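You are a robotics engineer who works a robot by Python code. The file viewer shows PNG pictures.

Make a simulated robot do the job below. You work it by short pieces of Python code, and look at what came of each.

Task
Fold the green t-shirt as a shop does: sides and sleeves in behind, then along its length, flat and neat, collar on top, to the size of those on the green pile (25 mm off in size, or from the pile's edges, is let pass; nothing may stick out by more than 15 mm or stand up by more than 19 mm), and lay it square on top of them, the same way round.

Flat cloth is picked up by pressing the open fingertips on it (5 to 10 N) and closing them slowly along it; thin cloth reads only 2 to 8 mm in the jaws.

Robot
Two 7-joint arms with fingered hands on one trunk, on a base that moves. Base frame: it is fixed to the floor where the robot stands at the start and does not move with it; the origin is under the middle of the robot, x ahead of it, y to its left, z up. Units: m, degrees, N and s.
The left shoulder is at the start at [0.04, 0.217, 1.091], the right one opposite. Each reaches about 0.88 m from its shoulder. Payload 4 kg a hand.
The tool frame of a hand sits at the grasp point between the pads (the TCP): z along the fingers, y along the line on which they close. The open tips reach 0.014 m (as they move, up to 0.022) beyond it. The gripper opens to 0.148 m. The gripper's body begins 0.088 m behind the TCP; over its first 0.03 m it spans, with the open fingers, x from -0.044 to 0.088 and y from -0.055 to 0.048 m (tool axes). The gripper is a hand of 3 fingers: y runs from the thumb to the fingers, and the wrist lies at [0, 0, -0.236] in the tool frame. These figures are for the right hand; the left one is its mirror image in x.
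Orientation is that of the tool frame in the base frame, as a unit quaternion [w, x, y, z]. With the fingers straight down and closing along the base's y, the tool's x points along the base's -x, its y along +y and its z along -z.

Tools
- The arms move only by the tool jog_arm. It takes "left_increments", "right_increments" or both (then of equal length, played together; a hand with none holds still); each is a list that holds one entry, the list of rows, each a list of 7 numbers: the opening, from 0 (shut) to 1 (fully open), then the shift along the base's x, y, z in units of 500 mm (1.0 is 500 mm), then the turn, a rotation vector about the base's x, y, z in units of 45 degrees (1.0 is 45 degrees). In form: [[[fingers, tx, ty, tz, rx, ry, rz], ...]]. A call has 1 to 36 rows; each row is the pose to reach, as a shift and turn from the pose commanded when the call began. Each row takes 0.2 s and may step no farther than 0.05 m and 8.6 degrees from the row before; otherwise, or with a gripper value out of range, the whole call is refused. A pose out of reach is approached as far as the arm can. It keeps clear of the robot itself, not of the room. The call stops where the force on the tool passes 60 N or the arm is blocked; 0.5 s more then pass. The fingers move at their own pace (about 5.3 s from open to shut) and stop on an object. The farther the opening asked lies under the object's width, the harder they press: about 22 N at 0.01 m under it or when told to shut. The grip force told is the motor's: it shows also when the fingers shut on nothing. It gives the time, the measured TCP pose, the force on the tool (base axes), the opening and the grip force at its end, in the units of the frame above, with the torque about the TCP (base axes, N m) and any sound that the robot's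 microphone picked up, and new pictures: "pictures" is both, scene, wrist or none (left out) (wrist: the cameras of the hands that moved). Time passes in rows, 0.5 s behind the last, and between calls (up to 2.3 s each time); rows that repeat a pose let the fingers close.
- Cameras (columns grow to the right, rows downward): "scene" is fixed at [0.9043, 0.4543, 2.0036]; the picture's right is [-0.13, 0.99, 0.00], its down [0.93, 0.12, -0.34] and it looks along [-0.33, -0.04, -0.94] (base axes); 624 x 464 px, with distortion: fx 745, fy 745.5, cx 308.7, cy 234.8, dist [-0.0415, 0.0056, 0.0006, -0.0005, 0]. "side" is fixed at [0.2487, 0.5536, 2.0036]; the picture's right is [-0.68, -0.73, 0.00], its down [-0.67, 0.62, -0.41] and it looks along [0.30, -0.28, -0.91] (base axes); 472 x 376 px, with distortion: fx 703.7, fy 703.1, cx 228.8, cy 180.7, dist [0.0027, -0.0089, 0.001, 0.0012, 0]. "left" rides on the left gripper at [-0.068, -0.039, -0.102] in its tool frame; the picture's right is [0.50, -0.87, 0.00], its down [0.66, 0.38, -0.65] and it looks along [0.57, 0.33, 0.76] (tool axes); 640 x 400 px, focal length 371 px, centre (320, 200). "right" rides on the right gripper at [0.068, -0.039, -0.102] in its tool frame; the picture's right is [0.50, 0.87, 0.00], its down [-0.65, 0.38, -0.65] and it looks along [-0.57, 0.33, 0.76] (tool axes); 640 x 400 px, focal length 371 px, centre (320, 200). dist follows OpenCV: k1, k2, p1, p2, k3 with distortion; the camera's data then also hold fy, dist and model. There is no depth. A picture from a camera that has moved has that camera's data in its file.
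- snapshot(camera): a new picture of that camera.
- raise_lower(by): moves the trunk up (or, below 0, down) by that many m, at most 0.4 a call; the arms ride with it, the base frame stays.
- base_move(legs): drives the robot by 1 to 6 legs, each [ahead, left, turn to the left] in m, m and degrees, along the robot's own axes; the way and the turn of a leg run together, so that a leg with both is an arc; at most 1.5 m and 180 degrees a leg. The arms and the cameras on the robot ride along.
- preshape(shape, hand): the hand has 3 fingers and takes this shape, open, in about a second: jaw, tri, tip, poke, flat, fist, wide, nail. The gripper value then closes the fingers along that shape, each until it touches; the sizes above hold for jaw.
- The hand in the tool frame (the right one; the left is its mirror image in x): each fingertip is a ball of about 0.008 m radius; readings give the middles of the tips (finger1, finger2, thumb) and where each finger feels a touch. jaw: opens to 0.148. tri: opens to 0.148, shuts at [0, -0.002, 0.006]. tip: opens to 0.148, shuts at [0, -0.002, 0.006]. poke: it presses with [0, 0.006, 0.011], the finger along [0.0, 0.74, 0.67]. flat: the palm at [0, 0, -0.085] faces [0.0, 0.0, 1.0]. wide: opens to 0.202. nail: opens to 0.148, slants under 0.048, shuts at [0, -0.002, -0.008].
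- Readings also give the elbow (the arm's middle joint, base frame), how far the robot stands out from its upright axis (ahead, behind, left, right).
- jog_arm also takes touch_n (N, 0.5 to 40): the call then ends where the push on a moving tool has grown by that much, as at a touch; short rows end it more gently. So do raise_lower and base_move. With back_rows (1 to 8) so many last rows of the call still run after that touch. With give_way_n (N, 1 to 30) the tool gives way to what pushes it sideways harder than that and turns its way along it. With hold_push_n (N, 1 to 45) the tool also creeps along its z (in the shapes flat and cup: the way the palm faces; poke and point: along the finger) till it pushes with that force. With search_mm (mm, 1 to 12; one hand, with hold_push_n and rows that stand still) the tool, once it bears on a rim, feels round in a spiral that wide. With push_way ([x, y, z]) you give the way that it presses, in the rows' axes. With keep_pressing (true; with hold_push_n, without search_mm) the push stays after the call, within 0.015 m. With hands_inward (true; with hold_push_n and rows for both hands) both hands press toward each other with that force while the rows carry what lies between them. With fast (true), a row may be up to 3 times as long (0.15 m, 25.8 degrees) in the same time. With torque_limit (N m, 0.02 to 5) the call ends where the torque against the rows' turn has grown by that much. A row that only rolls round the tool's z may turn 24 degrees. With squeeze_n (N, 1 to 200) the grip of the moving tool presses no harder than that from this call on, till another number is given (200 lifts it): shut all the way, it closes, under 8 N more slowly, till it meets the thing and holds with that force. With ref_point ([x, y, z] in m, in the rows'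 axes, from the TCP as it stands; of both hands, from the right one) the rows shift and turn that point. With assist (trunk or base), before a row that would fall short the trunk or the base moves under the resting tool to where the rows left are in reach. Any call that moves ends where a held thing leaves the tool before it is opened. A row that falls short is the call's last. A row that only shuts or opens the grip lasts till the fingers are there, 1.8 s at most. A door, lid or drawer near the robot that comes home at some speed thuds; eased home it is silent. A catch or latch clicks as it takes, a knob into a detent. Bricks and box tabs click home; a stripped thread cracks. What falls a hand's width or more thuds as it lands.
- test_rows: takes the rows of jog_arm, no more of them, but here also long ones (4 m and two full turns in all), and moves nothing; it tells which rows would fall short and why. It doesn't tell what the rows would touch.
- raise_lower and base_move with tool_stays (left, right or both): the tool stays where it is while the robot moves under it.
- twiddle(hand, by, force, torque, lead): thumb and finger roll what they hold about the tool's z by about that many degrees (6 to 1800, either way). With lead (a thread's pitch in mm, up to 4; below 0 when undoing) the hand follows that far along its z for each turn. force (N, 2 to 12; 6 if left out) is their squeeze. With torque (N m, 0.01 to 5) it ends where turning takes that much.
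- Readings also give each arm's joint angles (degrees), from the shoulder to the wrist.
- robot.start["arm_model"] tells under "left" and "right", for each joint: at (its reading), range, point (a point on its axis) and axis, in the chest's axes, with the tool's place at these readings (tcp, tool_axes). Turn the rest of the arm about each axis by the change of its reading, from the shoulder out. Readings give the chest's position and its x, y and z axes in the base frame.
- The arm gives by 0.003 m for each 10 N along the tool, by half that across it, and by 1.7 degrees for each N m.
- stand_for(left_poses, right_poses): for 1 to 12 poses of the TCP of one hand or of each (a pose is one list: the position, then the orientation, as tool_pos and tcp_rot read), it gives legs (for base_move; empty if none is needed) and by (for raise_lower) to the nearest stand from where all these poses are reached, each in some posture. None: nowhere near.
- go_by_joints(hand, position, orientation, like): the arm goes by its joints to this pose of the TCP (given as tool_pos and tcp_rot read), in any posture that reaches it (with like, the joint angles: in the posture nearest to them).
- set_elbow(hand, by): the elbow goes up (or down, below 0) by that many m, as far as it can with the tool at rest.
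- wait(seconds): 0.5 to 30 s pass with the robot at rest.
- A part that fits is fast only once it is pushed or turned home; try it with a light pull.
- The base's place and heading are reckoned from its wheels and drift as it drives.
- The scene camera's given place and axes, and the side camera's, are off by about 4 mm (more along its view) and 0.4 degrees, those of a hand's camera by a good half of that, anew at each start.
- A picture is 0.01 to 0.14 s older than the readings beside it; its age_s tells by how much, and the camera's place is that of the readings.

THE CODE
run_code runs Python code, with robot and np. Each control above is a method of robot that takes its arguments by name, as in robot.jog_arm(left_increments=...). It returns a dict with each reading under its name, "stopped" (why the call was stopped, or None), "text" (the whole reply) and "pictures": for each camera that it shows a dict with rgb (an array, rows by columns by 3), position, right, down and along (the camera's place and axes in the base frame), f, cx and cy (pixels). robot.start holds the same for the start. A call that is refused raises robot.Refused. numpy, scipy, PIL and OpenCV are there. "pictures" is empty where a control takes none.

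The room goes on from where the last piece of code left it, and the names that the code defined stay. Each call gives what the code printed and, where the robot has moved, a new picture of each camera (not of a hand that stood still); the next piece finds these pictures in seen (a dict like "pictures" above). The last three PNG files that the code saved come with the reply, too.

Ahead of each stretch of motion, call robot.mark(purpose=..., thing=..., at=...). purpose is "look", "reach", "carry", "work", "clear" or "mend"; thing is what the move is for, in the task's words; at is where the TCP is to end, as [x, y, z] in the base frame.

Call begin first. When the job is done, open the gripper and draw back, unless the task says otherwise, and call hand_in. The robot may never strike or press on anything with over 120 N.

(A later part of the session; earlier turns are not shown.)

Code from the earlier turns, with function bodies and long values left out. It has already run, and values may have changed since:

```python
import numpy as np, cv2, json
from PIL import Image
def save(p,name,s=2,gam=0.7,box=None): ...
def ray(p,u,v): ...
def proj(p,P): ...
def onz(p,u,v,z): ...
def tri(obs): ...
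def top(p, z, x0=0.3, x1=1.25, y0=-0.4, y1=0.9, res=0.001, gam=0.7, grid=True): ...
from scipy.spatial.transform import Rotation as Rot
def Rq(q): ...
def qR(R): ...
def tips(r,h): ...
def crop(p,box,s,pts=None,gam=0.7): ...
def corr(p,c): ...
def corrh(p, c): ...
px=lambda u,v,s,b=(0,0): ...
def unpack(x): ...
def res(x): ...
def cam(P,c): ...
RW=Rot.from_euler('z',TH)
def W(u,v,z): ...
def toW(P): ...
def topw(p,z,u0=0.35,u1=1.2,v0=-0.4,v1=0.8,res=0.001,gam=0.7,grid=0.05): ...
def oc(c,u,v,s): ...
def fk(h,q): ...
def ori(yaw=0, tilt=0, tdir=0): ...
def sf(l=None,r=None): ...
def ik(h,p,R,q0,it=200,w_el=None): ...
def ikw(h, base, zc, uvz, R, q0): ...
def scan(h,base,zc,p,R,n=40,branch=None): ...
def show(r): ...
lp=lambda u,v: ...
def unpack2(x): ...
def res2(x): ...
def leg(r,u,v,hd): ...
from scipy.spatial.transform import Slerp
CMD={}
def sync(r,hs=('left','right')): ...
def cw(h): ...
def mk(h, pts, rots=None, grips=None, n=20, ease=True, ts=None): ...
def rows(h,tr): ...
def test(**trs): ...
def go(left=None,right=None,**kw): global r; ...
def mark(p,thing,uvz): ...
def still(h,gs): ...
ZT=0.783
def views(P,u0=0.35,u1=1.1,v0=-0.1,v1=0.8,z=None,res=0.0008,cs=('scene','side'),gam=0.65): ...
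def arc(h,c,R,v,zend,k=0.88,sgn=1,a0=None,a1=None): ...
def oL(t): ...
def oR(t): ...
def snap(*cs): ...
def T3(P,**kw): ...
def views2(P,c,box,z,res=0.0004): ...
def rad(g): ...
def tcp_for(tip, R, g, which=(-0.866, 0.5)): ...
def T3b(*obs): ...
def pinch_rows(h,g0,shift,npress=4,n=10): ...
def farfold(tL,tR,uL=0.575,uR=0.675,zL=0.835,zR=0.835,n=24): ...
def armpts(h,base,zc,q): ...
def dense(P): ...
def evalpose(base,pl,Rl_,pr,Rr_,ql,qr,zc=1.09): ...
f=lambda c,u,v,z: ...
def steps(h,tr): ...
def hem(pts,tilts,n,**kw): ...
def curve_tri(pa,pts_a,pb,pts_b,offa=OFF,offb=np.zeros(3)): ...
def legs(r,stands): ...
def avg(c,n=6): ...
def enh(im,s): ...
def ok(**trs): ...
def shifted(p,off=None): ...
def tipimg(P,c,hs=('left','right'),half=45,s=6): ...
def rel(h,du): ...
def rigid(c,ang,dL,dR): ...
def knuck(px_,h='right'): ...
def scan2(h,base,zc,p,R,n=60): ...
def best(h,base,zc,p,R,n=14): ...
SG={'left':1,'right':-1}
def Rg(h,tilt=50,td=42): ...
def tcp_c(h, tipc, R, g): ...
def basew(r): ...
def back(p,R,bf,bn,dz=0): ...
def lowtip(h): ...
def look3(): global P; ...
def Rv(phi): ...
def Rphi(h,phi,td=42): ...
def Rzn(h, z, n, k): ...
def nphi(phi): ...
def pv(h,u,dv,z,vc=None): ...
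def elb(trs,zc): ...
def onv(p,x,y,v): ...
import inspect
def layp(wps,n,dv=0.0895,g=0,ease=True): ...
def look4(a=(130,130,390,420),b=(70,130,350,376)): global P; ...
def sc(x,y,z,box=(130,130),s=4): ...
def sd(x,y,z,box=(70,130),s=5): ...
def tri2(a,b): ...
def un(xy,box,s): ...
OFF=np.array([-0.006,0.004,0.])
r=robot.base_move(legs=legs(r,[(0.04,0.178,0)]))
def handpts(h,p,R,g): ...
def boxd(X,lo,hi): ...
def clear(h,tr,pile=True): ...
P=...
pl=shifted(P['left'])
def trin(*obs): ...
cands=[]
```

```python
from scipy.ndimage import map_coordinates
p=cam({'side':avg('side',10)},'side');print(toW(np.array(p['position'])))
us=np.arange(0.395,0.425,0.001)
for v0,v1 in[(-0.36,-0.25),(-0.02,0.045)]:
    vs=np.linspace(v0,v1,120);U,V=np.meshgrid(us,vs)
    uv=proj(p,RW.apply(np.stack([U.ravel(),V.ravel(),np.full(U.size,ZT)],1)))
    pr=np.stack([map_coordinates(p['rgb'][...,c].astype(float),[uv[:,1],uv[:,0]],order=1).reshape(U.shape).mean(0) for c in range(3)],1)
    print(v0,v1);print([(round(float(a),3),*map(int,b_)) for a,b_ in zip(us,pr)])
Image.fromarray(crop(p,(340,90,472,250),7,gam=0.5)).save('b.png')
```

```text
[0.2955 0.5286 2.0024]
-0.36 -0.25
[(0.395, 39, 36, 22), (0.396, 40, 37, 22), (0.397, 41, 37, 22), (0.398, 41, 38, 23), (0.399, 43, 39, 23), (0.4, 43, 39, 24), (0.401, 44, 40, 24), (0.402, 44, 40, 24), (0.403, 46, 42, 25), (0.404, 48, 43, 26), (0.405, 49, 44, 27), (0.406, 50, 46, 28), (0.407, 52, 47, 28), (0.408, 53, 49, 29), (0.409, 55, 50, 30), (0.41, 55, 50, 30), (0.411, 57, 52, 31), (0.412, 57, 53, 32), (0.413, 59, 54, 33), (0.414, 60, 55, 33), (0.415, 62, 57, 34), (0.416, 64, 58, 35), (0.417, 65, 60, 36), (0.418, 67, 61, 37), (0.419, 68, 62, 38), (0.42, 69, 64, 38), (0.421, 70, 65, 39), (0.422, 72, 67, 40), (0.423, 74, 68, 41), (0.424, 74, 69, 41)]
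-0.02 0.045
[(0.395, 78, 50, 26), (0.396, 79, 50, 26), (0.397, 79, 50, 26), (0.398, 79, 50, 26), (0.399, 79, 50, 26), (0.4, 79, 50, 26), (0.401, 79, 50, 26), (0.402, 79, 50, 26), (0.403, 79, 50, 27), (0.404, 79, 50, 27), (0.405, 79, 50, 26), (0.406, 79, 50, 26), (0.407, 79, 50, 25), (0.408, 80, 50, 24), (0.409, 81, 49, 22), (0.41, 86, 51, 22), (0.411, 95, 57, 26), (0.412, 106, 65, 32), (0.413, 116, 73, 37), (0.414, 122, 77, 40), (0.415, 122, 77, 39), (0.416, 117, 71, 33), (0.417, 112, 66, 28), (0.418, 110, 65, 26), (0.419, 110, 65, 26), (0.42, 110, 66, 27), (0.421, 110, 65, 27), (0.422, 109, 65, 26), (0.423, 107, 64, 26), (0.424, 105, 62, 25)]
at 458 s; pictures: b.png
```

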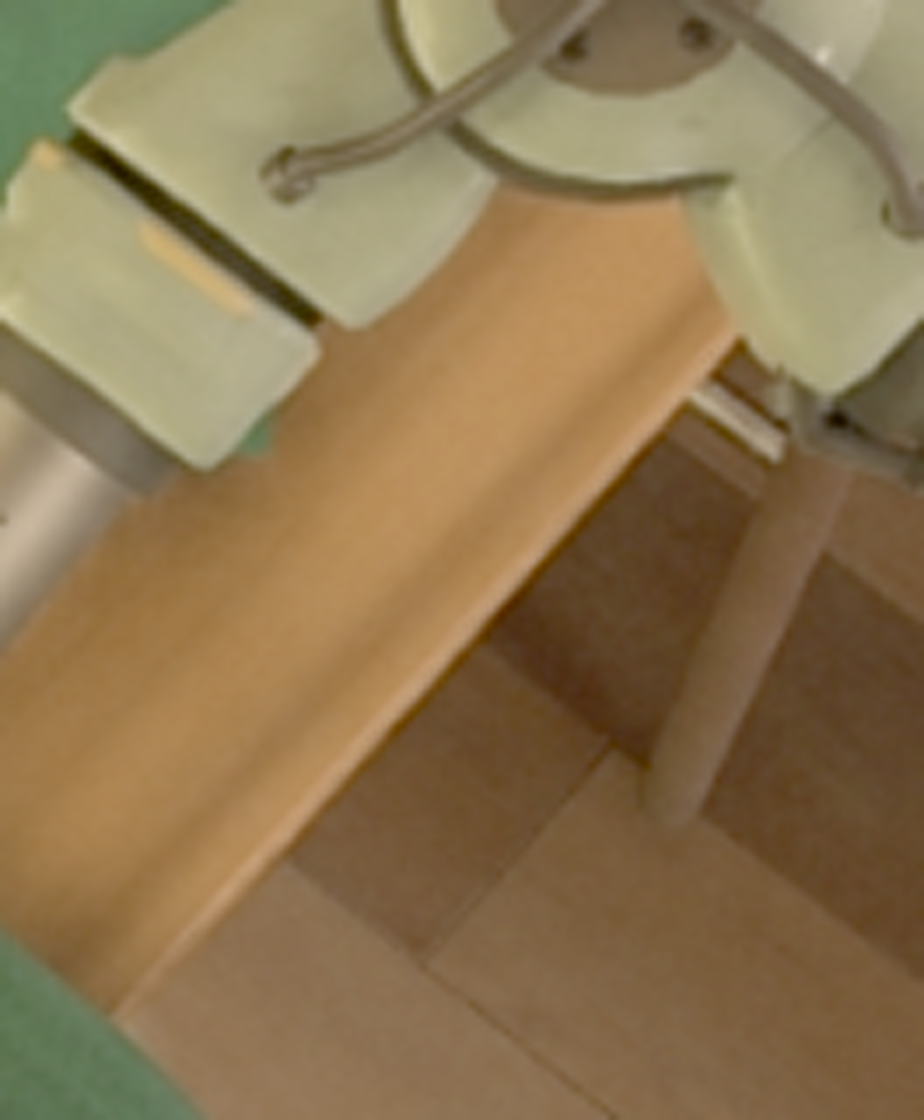

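```python
TT=0.042
ZD=(0.15,-1,-0.3);PH=-57
Rf=Rzn('right',ZD,nphi(PH),1);sl=Slerp([0,1],Rot.concatenate([CMD['right'][1],Rf]))
tR=mk('right',[(0.472,0.205,0.838),(0.42,0.13,0.89),(0.342,0.02,0.86),(0.35,-0.005,0.755)],[sl(0.0),sl(0.35),sl(0.8),Rf],[1,0.85,0.68,0.65],n=26,ts=np.array([0,0.12,0.42,0.72,1]))
tL=mk('left',[(0.354,0.385,0.75)],[Rzn('left',ZD,nphi(PH),1)],[0.65],n=26)
print(clear('left',tL),clear('right',tR[3:]),elb({'left':tL},1.079),steps('left',tL),steps('right',tR))
q=np.array(r['right_joint angles']);b=basew(r)
for t in tR: q,e,el=ikw('right',b,1.079,t[0],t[1],q)
print(q.round(),el)
for h,v in(('left',0.29),('right',0.098)):
    for g,p in[(0.65,(0.364,v,0.747)),(0.3,(0.368,v,0.749)),(0,(0.37,v,0.75))]:
        R=Rzn(h,ZD,nphi(PH),1);print(h,g,clear(h,[(np.array(p),R,g)]),handpts(h,np.array(p),R,g)[0][[8,17,26]].round(3).tolist())
```

```text
(0.009, 25, 'f1') (0.0089, 21, 'f2') (np.float64(0.74), array([  -2.,   69.,  -34.,  113.,  -50.,   50., -117.])) (np.float64(0.0016), np.float64(0.39)) (np.float64(0.0289), np.float64(6.19))
[  52.   76. -102.  115.  -14.   38. -144.] [ 0.1676 -0.3798  1.0037]
left 0.65 (0.0018, 0, 'f1') [[0.368, 0.269, 0.799], [0.412, 0.299, 0.718], [0.315, 0.285, 0.719]]
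left 0.3 (0.0032, 0, 'f1') [[0.37, 0.276, 0.776], [0.394, 0.292, 0.733], [0.342, 0.285, 0.733]]
left 0 (0.0086, 0, 'f1') [[0.371, 0.282, 0.756], [0.378, 0.286, 0.744], [0.364, 0.284, 0.745]]
right 0.65 (0.0018, 0, 'f2') [[0.368, 0.119, 0.799], [0.315, 0.103, 0.719], [0.412, 0.089, 0.718]]
right 0.3 (0.0032, 0, 'f2') [[0.37, 0.112, 0.776], [0.342, 0.103, 0.733], [0.394, 0.096, 0.733]]
right 0 (0.0086, 0, 'f2') [[0.371, 0.106, 0.756], [0.364, 0.104, 0.745], [0.378, 0.102, 0.744]]
at 458 s; pictures: none, as the robot has not moved
```

```python
ZD=(0.2,-1,-0.25);PH=-55
Rf=Rzn('right',ZD,nphi(PH),1);sl=Slerp([0,1],Rot.concatenate([CMD['right'][1],Rf]))
tR=mk('right',[(0.472,0.205,0.838),(0.42,0.13,0.89),(0.342,0.015,0.86),(0.35,-0.012,0.75)],[sl(0.0),sl(0.35),sl(0.8),Rf],[1,0.85,0.68,0.65],n=26,ts=np.array([0,0.12,0.42,0.72,1]))
tL=mk('left',[(0.35,0.39,0.748)],[Rzn('left',ZD,nphi(PH),1)],[0.65],n=26)
e=elb({'left':tL},1.079);print(clear('left',tL),clear('right',tR[3:]),e)
mark('reach','green t-shirt: both sides of the collar end',(0.368,0.098,0.748))
if e[0]<0.757 and clear('left',tL)[0]>0.008 and clear('right',tR[3:])[0]>0.008 and ok(left=tL,right=tR):
    go(left=tL,right=tR)
    P=snap('left','right');P.update({c:avg(c,4) for c in('scene','side')})
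    Image.fromarray(np.vstack([crop(P['left'],(0,0,640,300),2,gam=0.5),crop(P['right'],(0,0,640,300),2,gam=0.5)])).save('hands.png')
    Image.fromarray(crop(P['side'],(230,200,430,376),6,gam=0.5)).save('b.png')
    Image.fromarray(crop(P['scene'],(80,120,350,240),5,gam=0.5)).save('a.png')
```

```text
(0.0082, 25, 'cam') (0.0099, 22, 'cam') (np.float64(0.74), array([  -8.,   69.,  -31.,  112.,  -44.,   49., -121.]))
t 464.2 stopped None base [0.0283, 0.185, 4.6] chest z 1.0786
  left W [0.3556 0.3857 0.7486] F [-0.3, -2.2, 2.1] w 0.0963 grip 0.0 q [  -7.   70.  -30.  112.  -44.   50. -121.] elbow [0.09 0.73 0.94]
     tips [[-0.0496, 0.0279, 0.0066], [0.0477, 0.0286, 0.0061], [0.0, -0.0553, 0.0057]] {}
  right W [ 0.3546 -0.016   0.7466] F [-2.6, -0.4, 0.2] w 0.0983 grip 0.0 q [  46.   76.  -99.  114.   -7.   40. -150.] elbow [ 0.17 -0.39  1.  ]
     tips [[0.0485, 0.0277, 0.0053], [-0.0496, 0.0279, 0.0054], [0.0003, -0.0567, 0.0058]] {}
at 464 s; pictures: scene, right, left, side, hands.png, b.png, a.png
```

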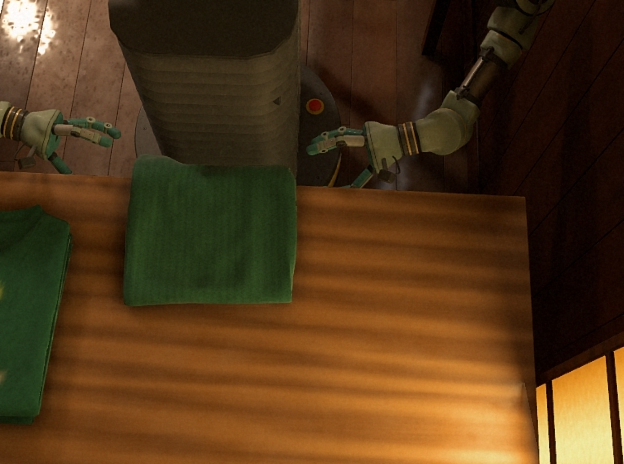

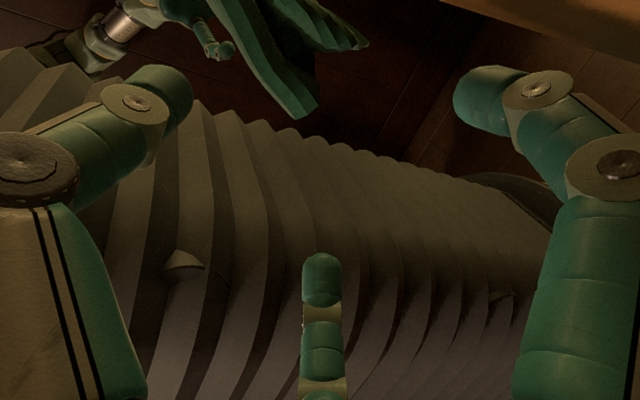

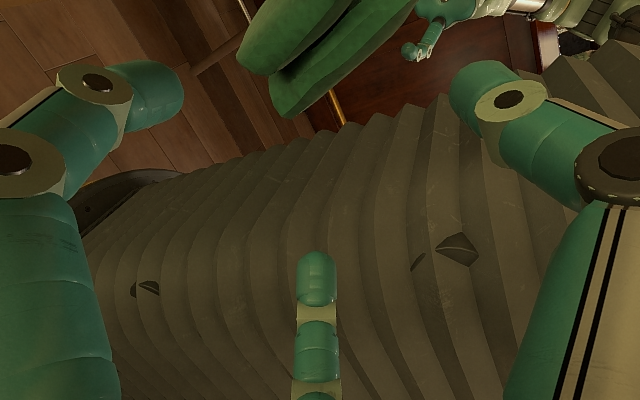

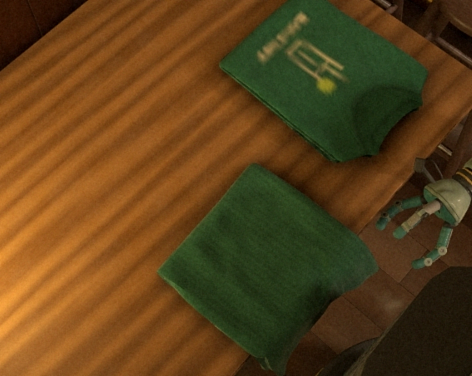

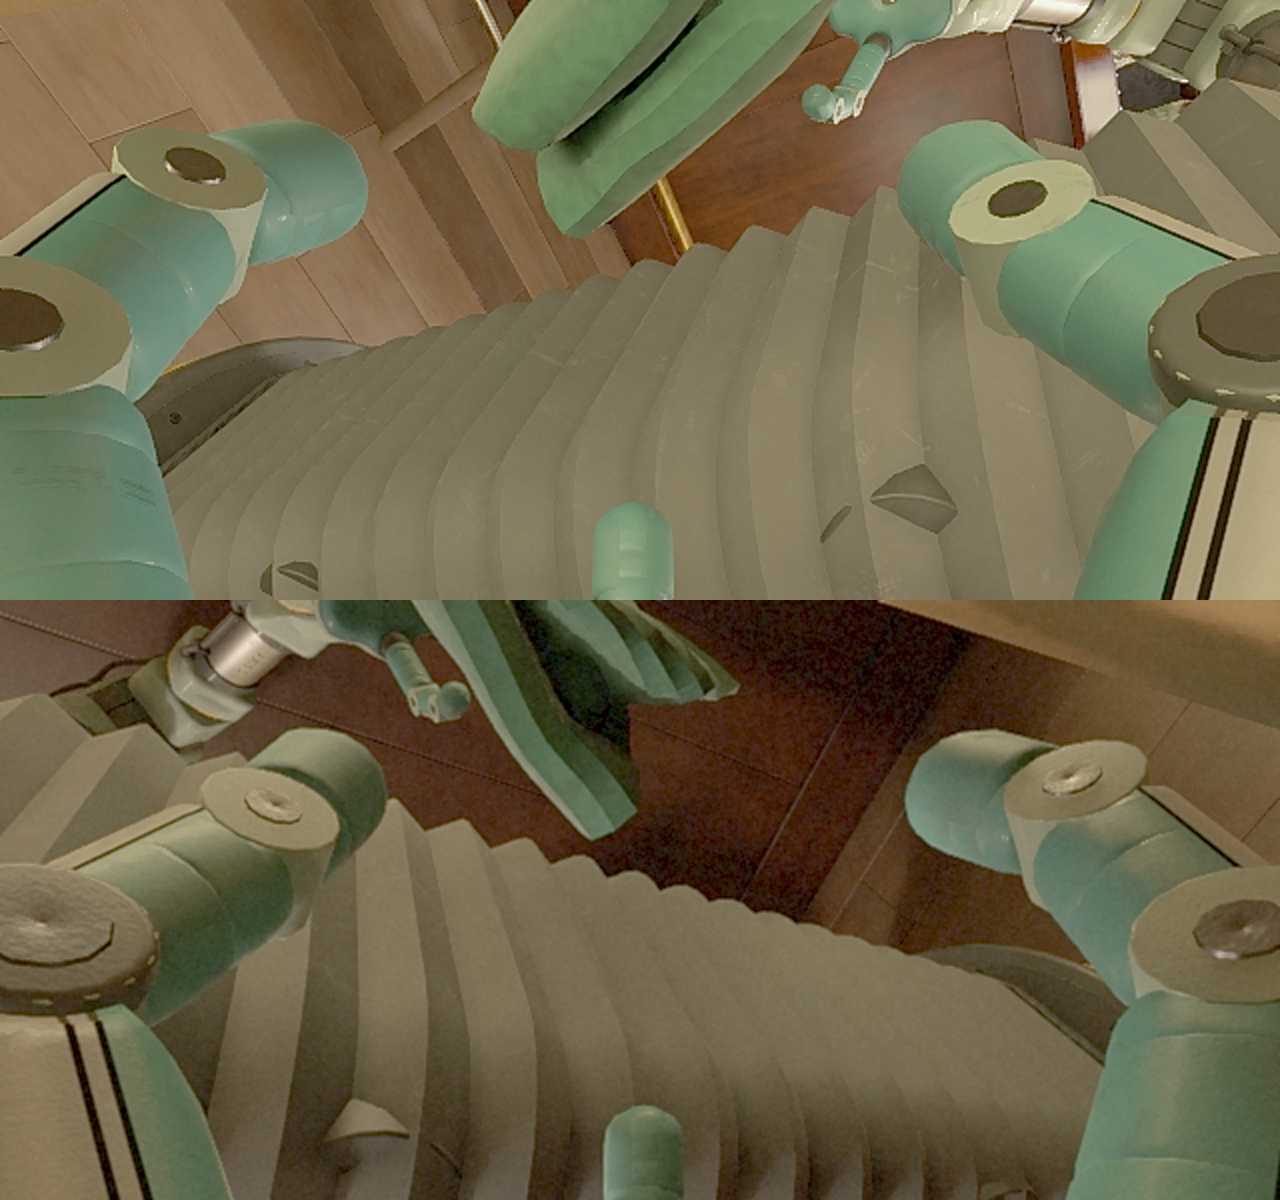

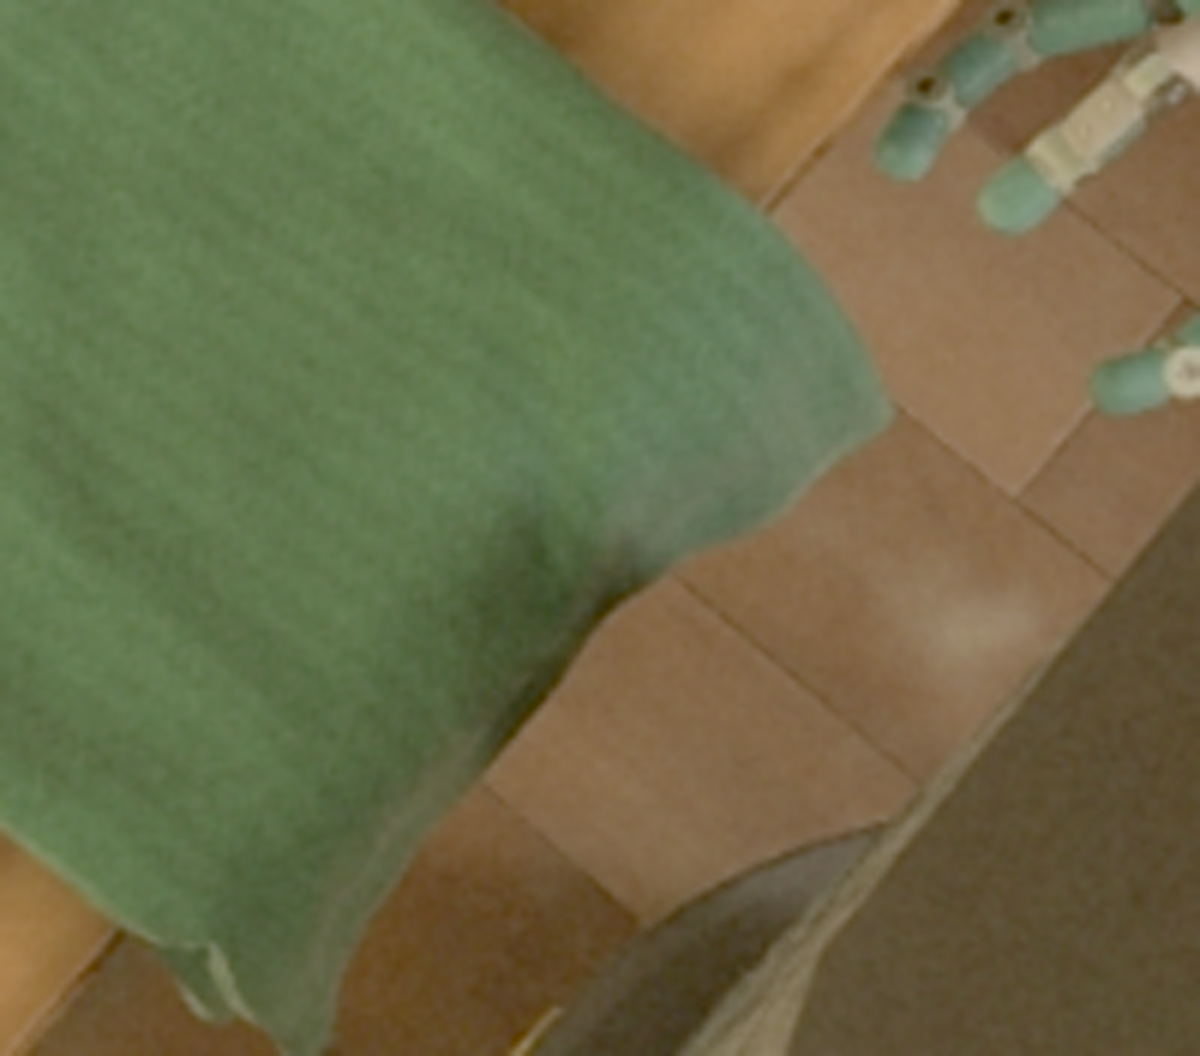

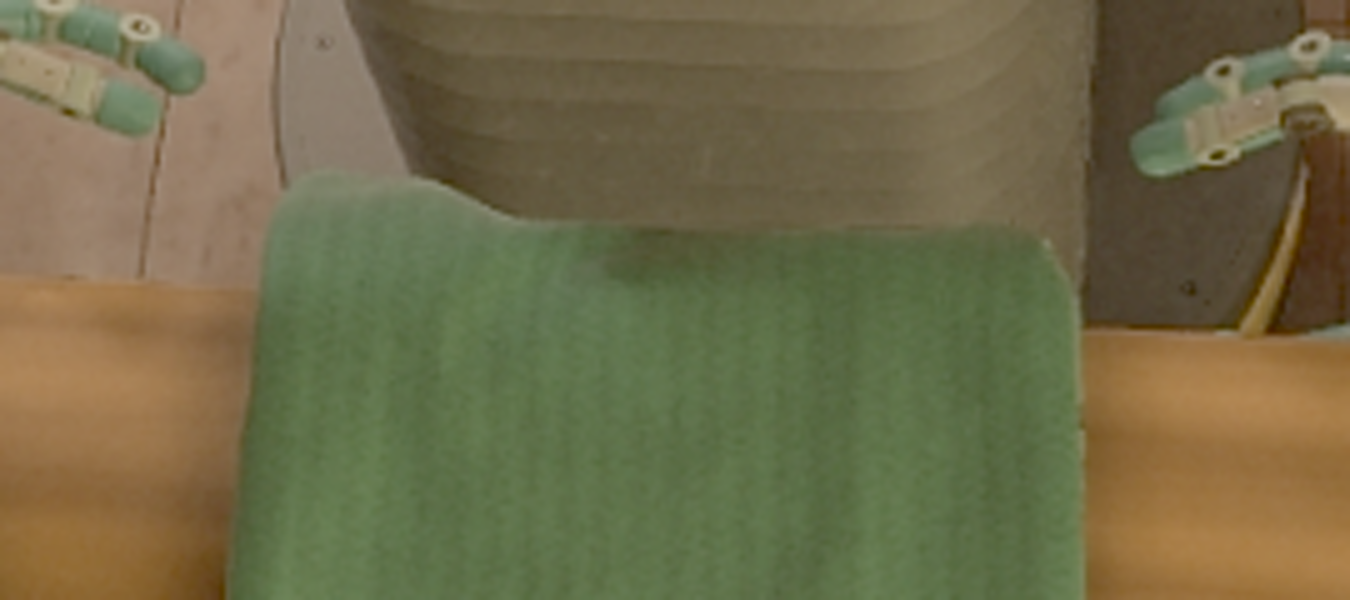

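```python
pl=shifted(P['left']);pr=shifted(P['right'])
def onu(p,x,y,u):
    o,d=ray(p,x,y);o=toW(o);d=toW(d);return (o+d*(u-o[0])/d[0]).round(4)
print('lower edge',onu(pr,441,1,0.414),onu(pr,639,62,0.414),toW(np.array(pr['position'])))
print('hem R',trin((pr,(305,112)),(cam(P,'side'),un((890,412),(230,200),6))))
print('shoulder L',trin((pl,(250,70)),(cam(P,'side'),un((215,1020),(230,200),6))))
for n,xy in dict(sh=(369,43),sh2=(320,51),sh_top_in=(318,0),sh_top_out=(257,0),hem_top=(207,0),hem_out=(255,70),hem_end=(295,119)).items(): print('R',n,[onv(pr,*xy,v).round(3).tolist() for v in(0.06,0.08)])
for n,xy in dict(sh=(250,70),sh_in=(237,55),in_top=(266,0),hem=(285,118),hem_out=(400,28),hem_top=(417,0)).items(): print('L',n,[onv(pl,*xy,v).round(3).tolist() for v in(0.335,0.315)])
# fingertip check
for h,obs in dict(rightUp=[('scene',un((135,112),(80,120),5)),('side',un((1008,203),(230,200),6))],rightRear=[('scene',un((180,70),(80,120),5)),('side',un((1120,385),(230,200),6))]).items():
    print(h,trin(*[(cam(P,c),xy) for c,xy in obs]))
print((np.array([toW(t) for t in tips(r,'right')])+OFF).round(4))
Image.fromarray(np.hstack([tipimg(P,'scene'),tipimg(P,'side',('right',))])).save('a.png')
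```

```text
lower edge [0.414  0.0063 0.7246] [ 0.414  -0.0616  0.7228] [ 0.3995 -0.1134  0.8058]
hem R (array([0.3489, 0.0532, 0.7336]), np.float64(0.0012))
shoulder L (array([0.3835, 0.33  , 0.7064]), np.float64(0.001))
R sh [[0.39, 0.06, 0.714], [0.389, 0.08, 0.703]]
R sh2 [[0.378, 0.06, 0.736], [0.376, 0.08, 0.728]]
R sh_top_in [[0.397, 0.06, 0.746], [0.397, 0.08, 0.739]]
R sh_top_out [[0.387, 0.06, 0.77], [0.386, 0.08, 0.766]]
R hem_top [[0.38, 0.06, 0.789], [0.377, 0.08, 0.787]]
R hem_out [[0.36, 0.06, 0.762], [0.355, 0.08, 0.757]]
R hem_end [[0.343, 0.06, 0.734], [0.337, 0.08, 0.726]]
L sh [[0.385, 0.335, 0.71], [0.383, 0.315, 0.697]]
L sh_in [[0.393, 0.335, 0.707], [0.392, 0.315, 0.694]]
L in_top [[0.407, 0.335, 0.732], [0.408, 0.315, 0.723]]
L hem [[0.358, 0.335, 0.715], [0.353, 0.315, 0.703]]
L hem_out [[0.377, 0.335, 0.78], [0.374, 0.315, 0.776]]
L hem_top [[0.384, 0.335, 0.789], [0.381, 0.315, 0.786]]
rightUp (array([0.3584, 0.0029, 0.8043]), np.float64(0.0005))
rightRear (array([ 0.3001, -0.008 ,  0.7223]), np.float64(0.0005))
[[ 0.3942 -0.0233  0.7159]
 [ 0.2984 -0.003   0.7209]
 [ 0.3557  0.0063  0.8001]]
at 464 s; pictures: a.png
```

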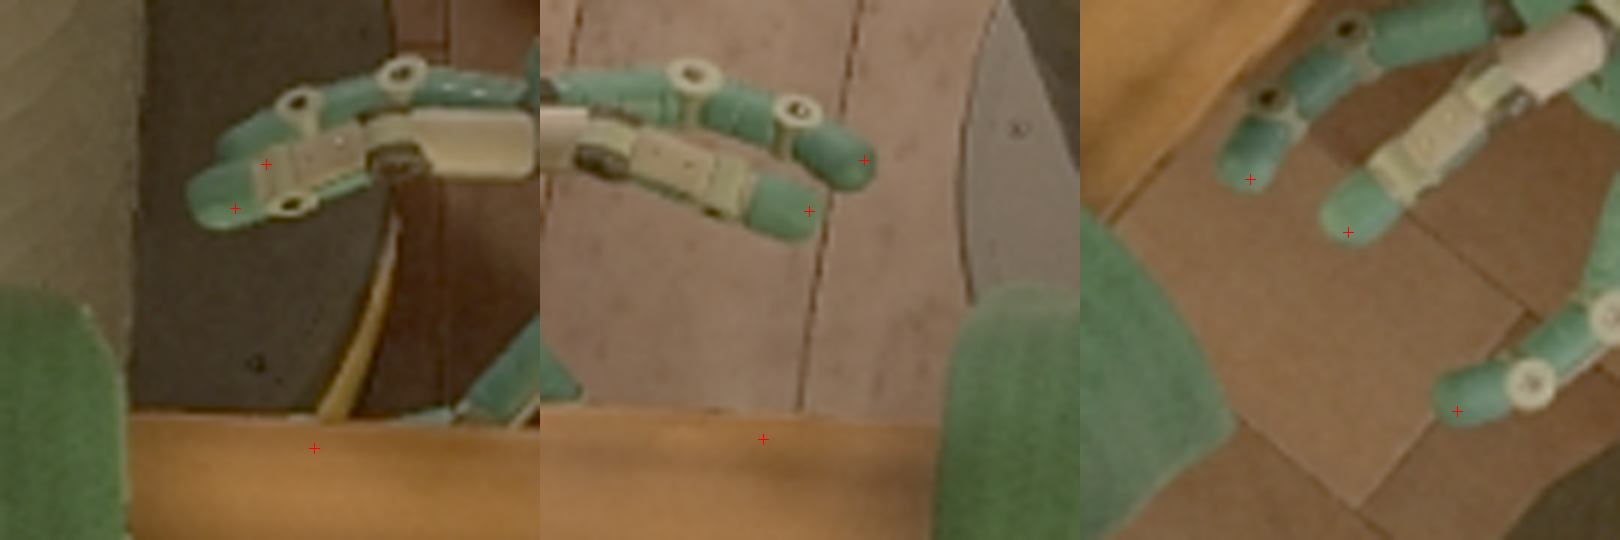

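```python
OFF=np.array([-0.004,0.0,0.]);TT=0.053
POLY={'left':np.array([(0.414,0.783),(0.409,0.75),(0.406,0.73),(0.396,0.705),(0.398,0.685),(0.385,0.685),(0.352,0.705),(0.355,0.73),(0.374,0.777),(0.385,0.792),(0.414,0.806)]),
      'right':np.array([(0.414,0.783),(0.401,0.75),(0.393,0.714),(0.397,0.695),(0.385,0.695),(0.342,0.725),(0.357,0.76),(0.378,0.788),(0.414,0.805)])}
EDGE={'left':0.343,'right':0.052}
def clothd(h,p,R,g):
    X,rr,k=handpts(h,p,R,g);ins=SG[h]*(EDGE[h]-X[:,1])>-rr*0.7
    c=(POLY[h]*1000).astype(np.float32).reshape(-1,1,2)
    d=np.array([-cv2.pointPolygonTest(c,(float(x[0]*1000),float(x[2]*1000)),True)/1000 for x in X])-rr
    d[~ins]=1;j=d.argmin();return round(float(d[j]),4),int(k[j])
VG={'left':0.292,'right':0.098}
import itertools
for h in('left','right'):
    out=[]
    for phi,zx,zz,g in itertools.product((-60,-70,-80),(0.1,0.2,0.3,0.4),(0,-0.15,-0.3),(0.65,0.75,0.85)):
        R=Rzn(h,(zx,-1,zz),nphi(phi),1);best=(-1,)
        for u in np.arange(0.345,0.385,0.005):
            for z in np.arange(0.705,0.755,0.005):
                p=np.array([u,VG[h],z]);a=clear(h,[(p,R,g)],False)[0]
                if a<=best[0]: continue
                s=min(a,clothd(h,p,R,g)[0]+0.002)
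                if s>best[0]: best=(s,round(u,3),round(z,3))
        out.append((round(best[0],4),phi,zx,zz,g,float(best[1]),float(best[2])))
    out.sort(reverse=True);print(h)
    for phi in(-60,-70,-80): print([o for o in out if o[1]==phi][:5])
```

```text
left
[(0.0056, -60, 0.4, 0, 0.85, 0.345, 0.705), (0.0037, -60, 0.4, -0.3, 0.85, 0.37, 0.73), (0.0035, -60, 0.4, 0, 0.75, 0.345, 0.705), (0.0034, -60, 0.3, 0, 0.85, 0.345, 0.705), (0.0026, -60, 0.2, 0, 0.85, 0.345, 0.705)]
[(0.0066, -70, 0.4, -0.15, 0.85, 0.37, 0.725), (0.0064, -70, 0.4, -0.3, 0.85, 0.365, 0.71), (0.006, -70, 0.4, 0, 0.85, 0.37, 0.715), (0.006, -70, 0.4, 0, 0.75, 0.37, 0.725), (0.0057, -70, 0.3, -0.3, 0.85, 0.36, 0.71)]
[(0.0134, -80, 0.4, 0, 0.85, 0.37, 0.71), (0.0119, -80, 0.4, -0.15, 0.85, 0.37, 0.705), (0.0103, -80, 0.3, 0, 0.85, 0.365, 0.705), (0.0102, -80, 0.3, -0.15, 0.85, 0.365, 0.71), (0.0093, -80, 0.4, 0, 0.75, 0.37, 0.71)]
right
[(0.0106, -60, 0.4, 0, 0.85, 0.345, 0.71), (0.0099, -60, 0.3, 0, 0.85, 0.345, 0.71), (0.0084, -60, 0.3, -0.15, 0.85, 0.345, 0.705), (0.0075, -60, 0.3, 0, 0.75, 0.345, 0.71), (0.0074, -60, 0.4, 0, 0.75, 0.345, 0.71)]
[(0.0081, -70, 0.4, 0, 0.85, 0.365, 0.735), (0.0077, -70, 0.4, -0.15, 0.85, 0.365, 0.725), (0.0071, -70, 0.3, -0.3, 0.85, 0.36, 0.715), (0.0068, -70, 0.3, 0, 0.85, 0.355, 0.705), (0.0067, -70, 0.3, -0.15, 0.85, 0.36, 0.725)]
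[(0.0113, -80, 0.4, 0, 0.85, 0.37, 0.715), (0.0103, -80, 0.3, 0, 0.85, 0.365, 0.705), (0.0102, -80, 0.4, -0.15, 0.85, 0.365, 0.71), (0.0102, -80, 0.3, -0.15, 0.85, 0.365, 0.71), (0.01, -80, 0.3, 0, 0.75, 0.365, 0.72)]
at 464 s; pictures: none, as the robot has not moved
```

```python
ZE=(0.35,-1,-0.05);PE=-78;GE=0.8
def entry():
    trs={}
    for h in('left','right'):
        R=Rzn(h,ZE,nphi(PE),1);z=0.712 if h=='left' else 0.716;u=0.368 if h=='left' else 0.366
        c=cw(h);vo=EDGE[h]+SG[h]*0.052
        trs[h]=mk(h,[(0.353,vo+SG[h]*0.003,0.727),(u,vo-SG[h]*0.008,z),(u,VG[h],z)],[Slerp([0,1],Rot.concatenate([CMD[h][1],R]))(0.65),R,R],[0.75,GE,GE],n=20,ease=False,ts=np.array([0,0.25,0.45,1]))
    return trs
trs=entry()
for h in trs: print(h,clear(h,trs[h],False),min(clothd(h,*t) for t in trs[h]))
print(elb(trs,1.079));print(ok(**trs))
b=basew(r)
for zc in(1.079,1.02):
  for h in trs:
    q=np.array(r[h+'_joint angles'])
    for t in trs[h]: q,e,el=ikw(h,b,zc,t[0],t[1],q)
    print(zc,h,q.round(),round(e,4),el.round(2))
```

```text
left (0.0068, 0, 'cam') (0.0093, 1)
right (0.0074, 1, 'cam') (0.0084, 2)
(np.float64(0.73), array([  -9.,   48.,  -32.,  109.,  -49.,   42., -142.]))
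True
1.079 left [  -9.   48.  -32.  109.  -49.   42. -142.] 0.0 [0.07 0.66 0.82]
1.079 right [   7.   54.  -58.  112.  -15.   28. -165.] 0.0 [ 0.13 -0.32  0.85]
1.02 left [  -7.   55.  -32.  120.  -45.   32. -134.] 0.0 [0.08 0.69 0.8 ]
1.02 right [  13.   60.  -61.  123.   -6.   19. -165.] 0.0 [ 0.14 -0.34  0.83]
at 464 s; pictures: scene, side
```

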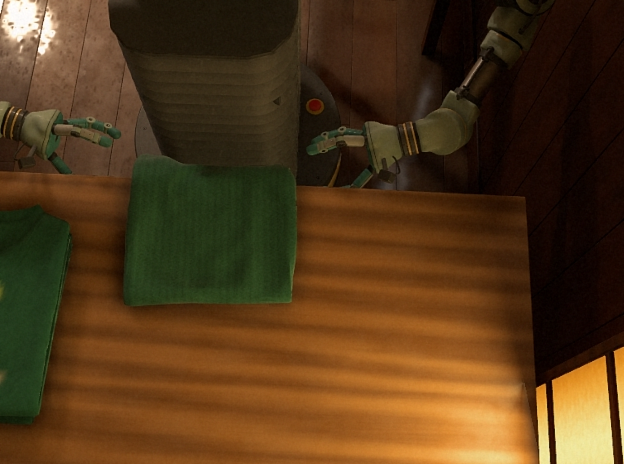

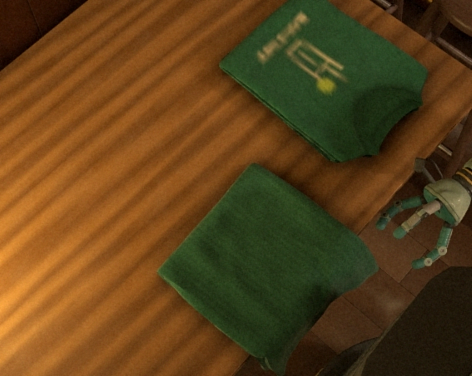

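```python
t1={h:trs[h][:10] for h in trs}
if ok(**t1): go(**t1)
def lookg(a=(80,120,350,240),b=(230,200,430,376),hh=300):
    global P,pl,pr
    P=snap('left','right');P.update({c:avg(c,3) for c in('scene','side')});pl=shifted(P['left']);pr=shifted(P['right'])
    Image.fromarray(np.vstack([crop(P['left'],(0,0,640,hh),2,gam=0.5),crop(P['right'],(0,0,640,hh),2,gam=0.5)])).save('hands.png')
    Image.fromarray(crop(P['side'],b,5,gam=0.5)).save('b.png')
    Image.fromarray(crop(P['scene'],a,5,gam=0.5)).save('a.png')
lookg()
```

```text
t 466.5 stopped None base [0.0283, 0.185, 4.6] chest z 1.0784
  left W [0.3719 0.3826 0.7128] F [-0.9, -2.1, 1.9] w 0.1178 grip 0.1 q [ -14.   54.  -22.  100.  -44.   59. -153.] elbow [0.06 0.68 0.86]
     tips [[-0.0568, 0.0331, 0.0055], [0.0577, 0.0328, 0.0057], [-0.0002, -0.0676, 0.0062]] {}
  right W [0.3687 0.0121 0.7125] F [-2.9, -1.5, 0.4] w 0.1182 grip 0.0 q [   3.   62.  -53.  106.  -16.   44. -171.] elbow [ 0.11 -0.35  0.89]
     tips [[0.0581, 0.0322, 0.0061], [-0.0581, 0.0339, 0.0063], [0.0004, -0.0671, 0.006]] {}
at 467 s; pictures: scene, right, left, side, hands.png, b.png, a.png
```

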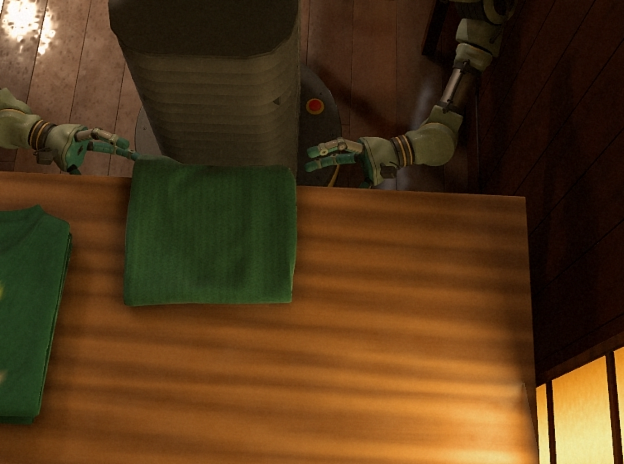

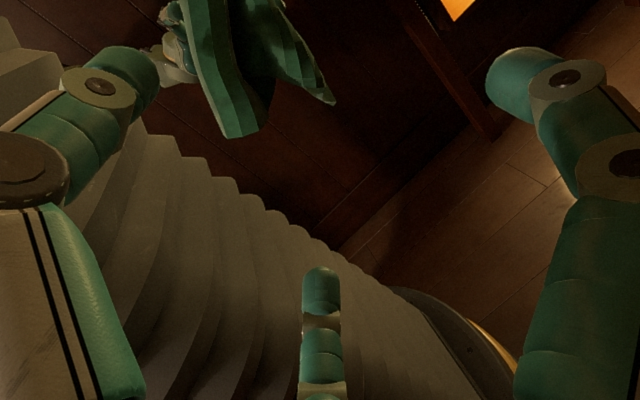

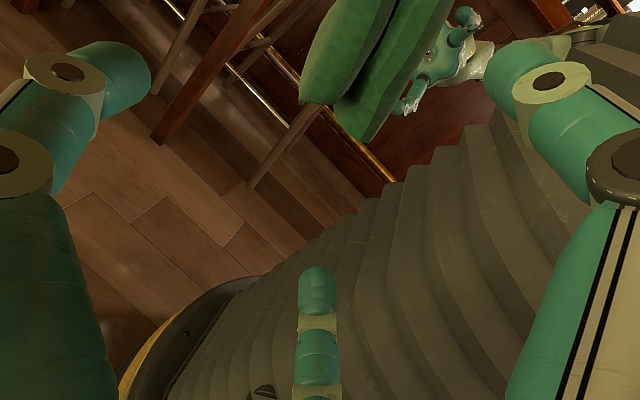

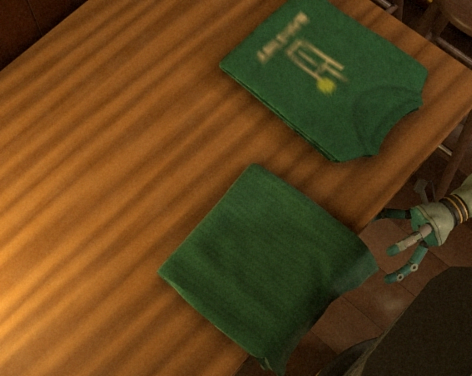

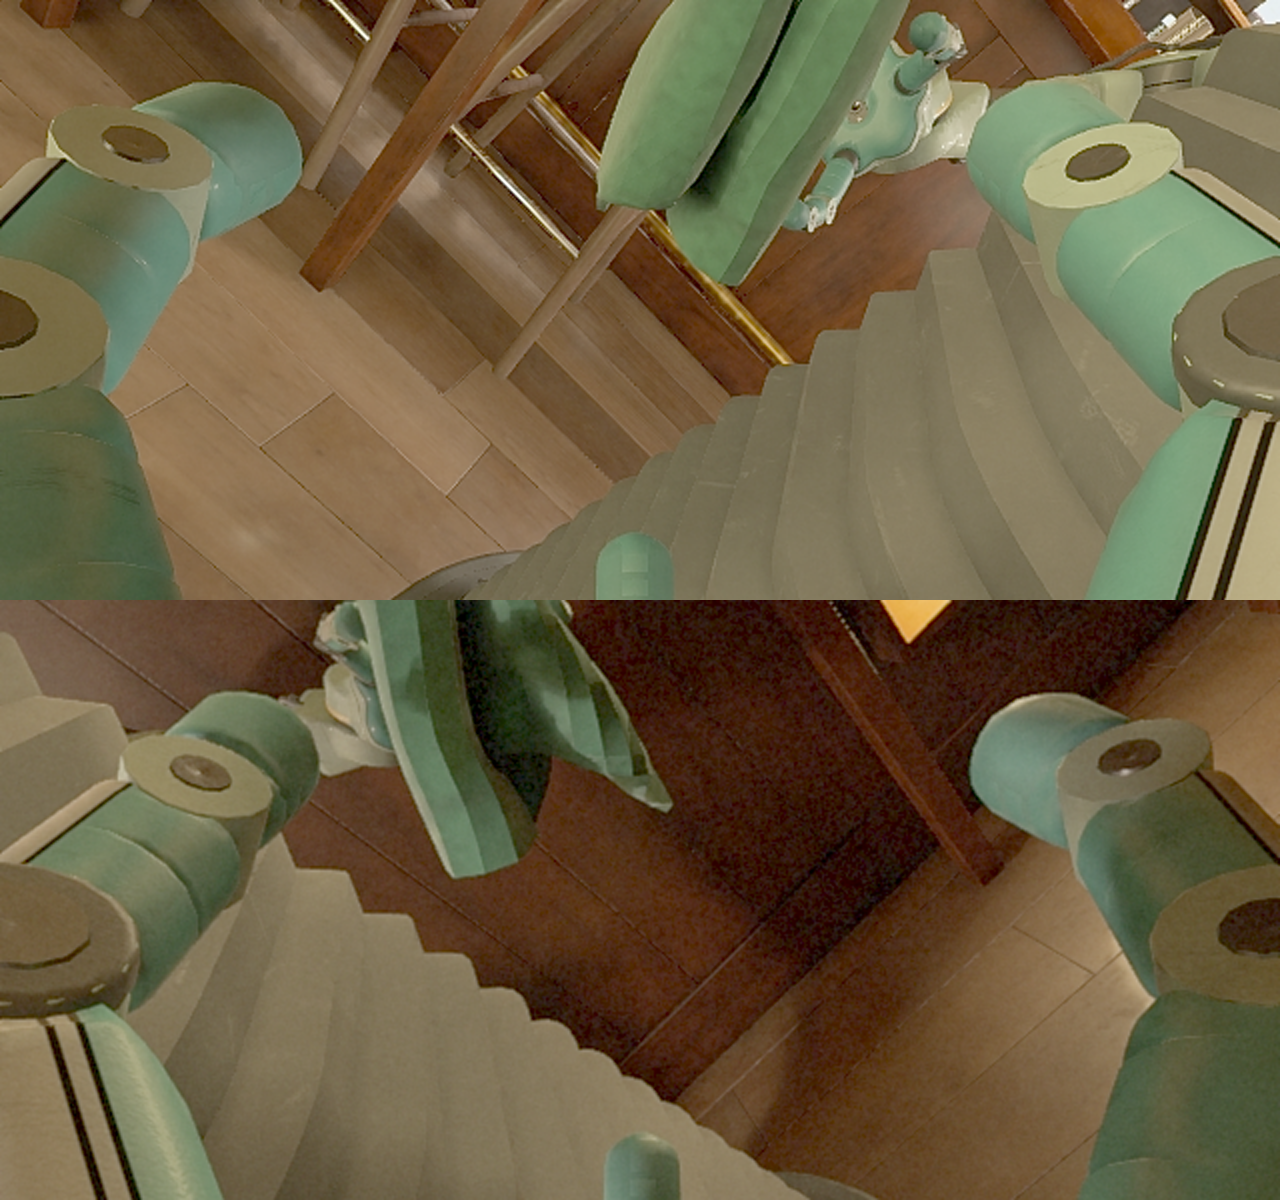

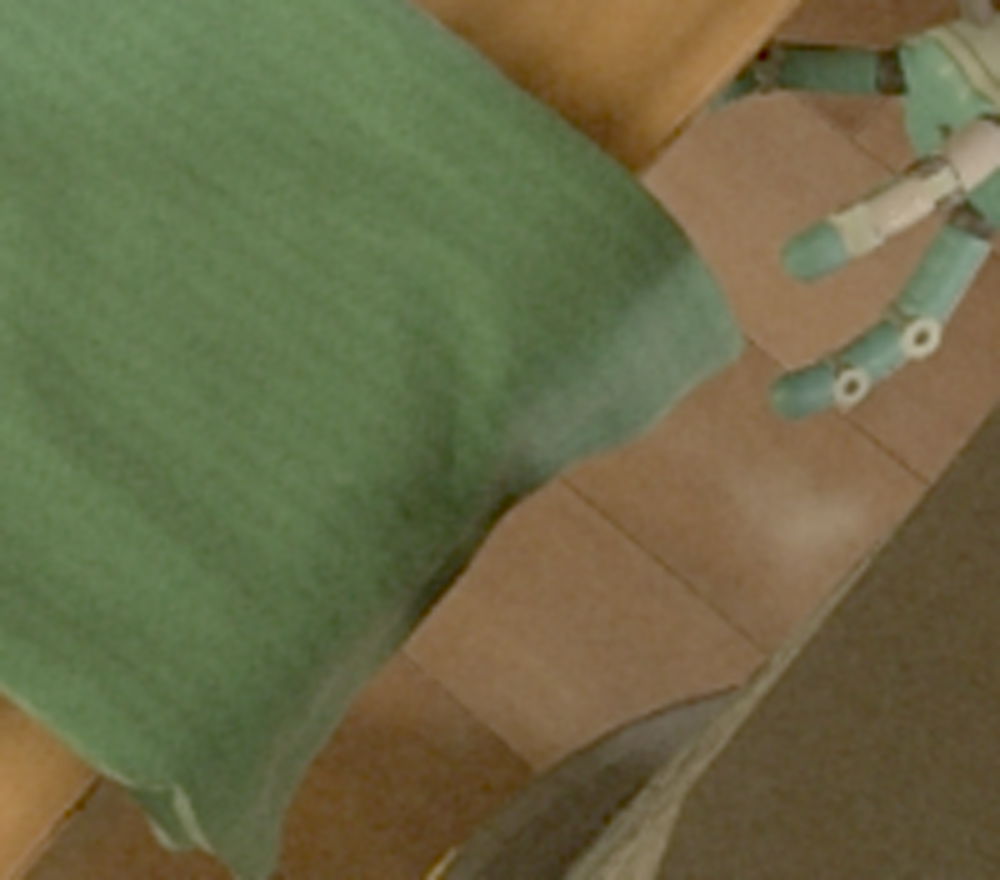

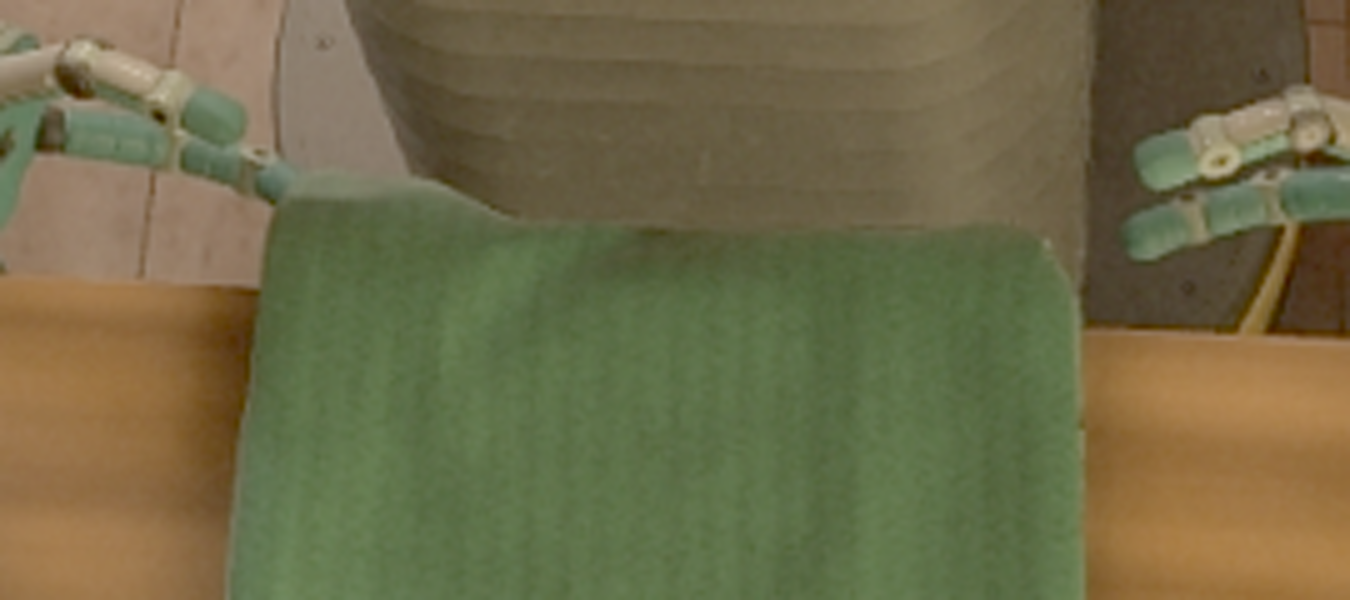

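```python
for n,xy in dict(sh=(334,104),in_top=(282,5),hem_end=(228,138),hem_end2=(260,130),hem_top=(180,0),hem_out=(198,70)).items(): print('R',n,[onv(pr,*xy,v).round(3).tolist() for v in(0.055,0.07,0.09,0.128)])
for n,xy in dict(sh=(301,103),in_mid=(315,42),in_top=(336,0),hem=(365,142),hem_out=(420,66),hem_top=(455,0)).items(): print('L',n,[onv(pl,*xy,v).round(3).tolist() for v in(0.34,0.325,0.30,0.28)])
for h in('left','right'): print(h,(np.array([toW(t) for t in tips(r,h)])+OFF).round(4).tolist())
# where would the table's lower edge show for various thicknesses
for T in(0.03,0.04,0.05,0.06):
    print(T,proj(pr,RW.apply([[0.414,v,ZT-T] for v in(-0.05,0.0,0.05)])).round().tolist(),proj(pl,RW.apply([[0.414,v,ZT-T] for v in(0.45,0.4,0.35)])).round().tolist())
```

```text
R sh [[0.387, 0.055, 0.709], [0.388, 0.07, 0.703], [0.388, 0.09, 0.694], [0.389, 0.128, 0.677]]
R in_top [[0.399, 0.055, 0.751], [0.4, 0.07, 0.749], [0.403, 0.09, 0.746], [0.407, 0.128, 0.74]]
R hem_end [[0.346, 0.055, 0.734], [0.343, 0.07, 0.73], [0.338, 0.09, 0.724], [0.329, 0.128, 0.714]]
R hem_end2 [[0.358, 0.055, 0.726], [0.355, 0.07, 0.721], [0.352, 0.09, 0.715], [0.346, 0.128, 0.702]]
R hem_top [[0.375, 0.055, 0.777], [0.374, 0.07, 0.778], [0.373, 0.09, 0.778], [0.371, 0.128, 0.778]]
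R hem_out [[0.36, 0.055, 0.759], [0.358, 0.07, 0.758], [0.355, 0.09, 0.755], [0.35, 0.128, 0.751]]
L sh [[0.392, 0.34, 0.709], [0.393, 0.325, 0.702], [0.394, 0.3, 0.692], [0.395, 0.28, 0.683]]
L in_mid [[0.405, 0.34, 0.732], [0.407, 0.325, 0.727], [0.41, 0.3, 0.72], [0.413, 0.28, 0.714]]
L in_top [[0.409, 0.34, 0.748], [0.411, 0.325, 0.745], [0.415, 0.3, 0.741], [0.419, 0.28, 0.737]]
L hem [[0.36, 0.34, 0.719], [0.358, 0.325, 0.713], [0.354, 0.3, 0.704], [0.351, 0.28, 0.696]]
L hem_out [[0.369, 0.34, 0.756], [0.368, 0.325, 0.754], [0.365, 0.3, 0.75], [0.364, 0.28, 0.748]]
L hem_top [[0.378, 0.34, 0.778], [0.378, 0.325, 0.778], [0.377, 0.3, 0.778], [0.376, 0.28, 0.779]]
left [[0.4302, 0.3993, 0.6988], [0.327, 0.3645, 0.6634], [0.3511, 0.3673, 0.7768]]
right [[0.4281, -0.0041, 0.6994], [0.3235, 0.0302, 0.6622], [0.3487, 0.0275, 0.7761]]
0.03 [[515.0, -68.0], [364.0, -42.0], [310.0, -33.0]] [[117.0, -47.0], [274.0, -29.0], [329.0, -22.0]]
0.04 [[544.0, -3.0], [388.0, -8.0], [329.0, -10.0]] [[88.0, 18.0], [250.0, 6.0], [310.0, 1.0]]
0.05 [[567.0, 50.0], [410.0, 23.0], [347.0, 12.0]] [[65.0, 72.0], [228.0, 37.0], [292.0, 23.0]]
0.06 [[586.0, 95.0], [430.0, 51.0], [363.0, 32.0]] [[46.0, 116.0], [208.0, 65.0], [276.0, 43.0]]
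at 467 s; pictures: none, as the robot has not moved
```

```python
TT=0.038
POLY['left']=np.array([(0.414,0.783),(0.411,0.75),(0.407,0.728),(0.395,0.702),(0.396,0.685),(0.385,0.685),(0.353,0.705),(0.366,0.75),(0.377,0.778),(0.388,0.793),(0.414,0.806)])
POLY['right']=np.array([(0.414,0.783),(0.402,0.75),(0.392,0.714),(0.392,0.695),(0.385,0.695),(0.340,0.727),(0.355,0.757),(0.373,0.779),(0.39,0.797),(0.414,0.805)])
trs={}
for h,u,z,v in(('left',0.375,0.729,0.277),('right',0.370,0.733,0.114)):
    c=cw(h);trs[h]=mk(h,[(u,c[1]-SG[h]*0.022,z),(u,v,z)],None,None,n=14,ts=np.array([0,0.3,1]))
    print(h,clear(h,trs[h],False),min(clothd(h,*t) for t in trs[h]))
if all(clear(h,trs[h],False)[0]>0.003 for h in trs) and ok(**trs):
    go(**trs,touch_n=5);lookg()
```

```text
left (0.005, 4, 'cam') (-0.0278, 4)
right (0.0106, 2, 'cam') (0.0053, 2)
t 471.6 stopped None base [0.0283, 0.185, 4.6] chest z 1.0789
  left W [0.3791 0.2766 0.7293] F [-0.4, -2.0, 2.2] w 0.1178 grip 0.0 q [  -6.   49.  -34.  112.  -49.   37. -137.] elbow [0.08 0.66 0.82]
     tips [[-0.0568, 0.0331, 0.0055], [0.0577, 0.0328, 0.0057], [-0.0002, -0.0676, 0.0062]] {}
  right W [0.3726 0.114  0.7293] F [-3.4, -1.7, 0.8] w 0.1182 grip 0.0 q [   4.   51.  -51.  115.  -32.   24. -146.] elbow [ 0.12 -0.31  0.83]
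     tips [[0.0581, 0.0322, 0.0061], [-0.0581, 0.0339, 0.0063], [0.0004, -0.0671, 0.006]] {}
at 472 s; pictures: scene, right, left, side, hands.png, b.png, a.png
```

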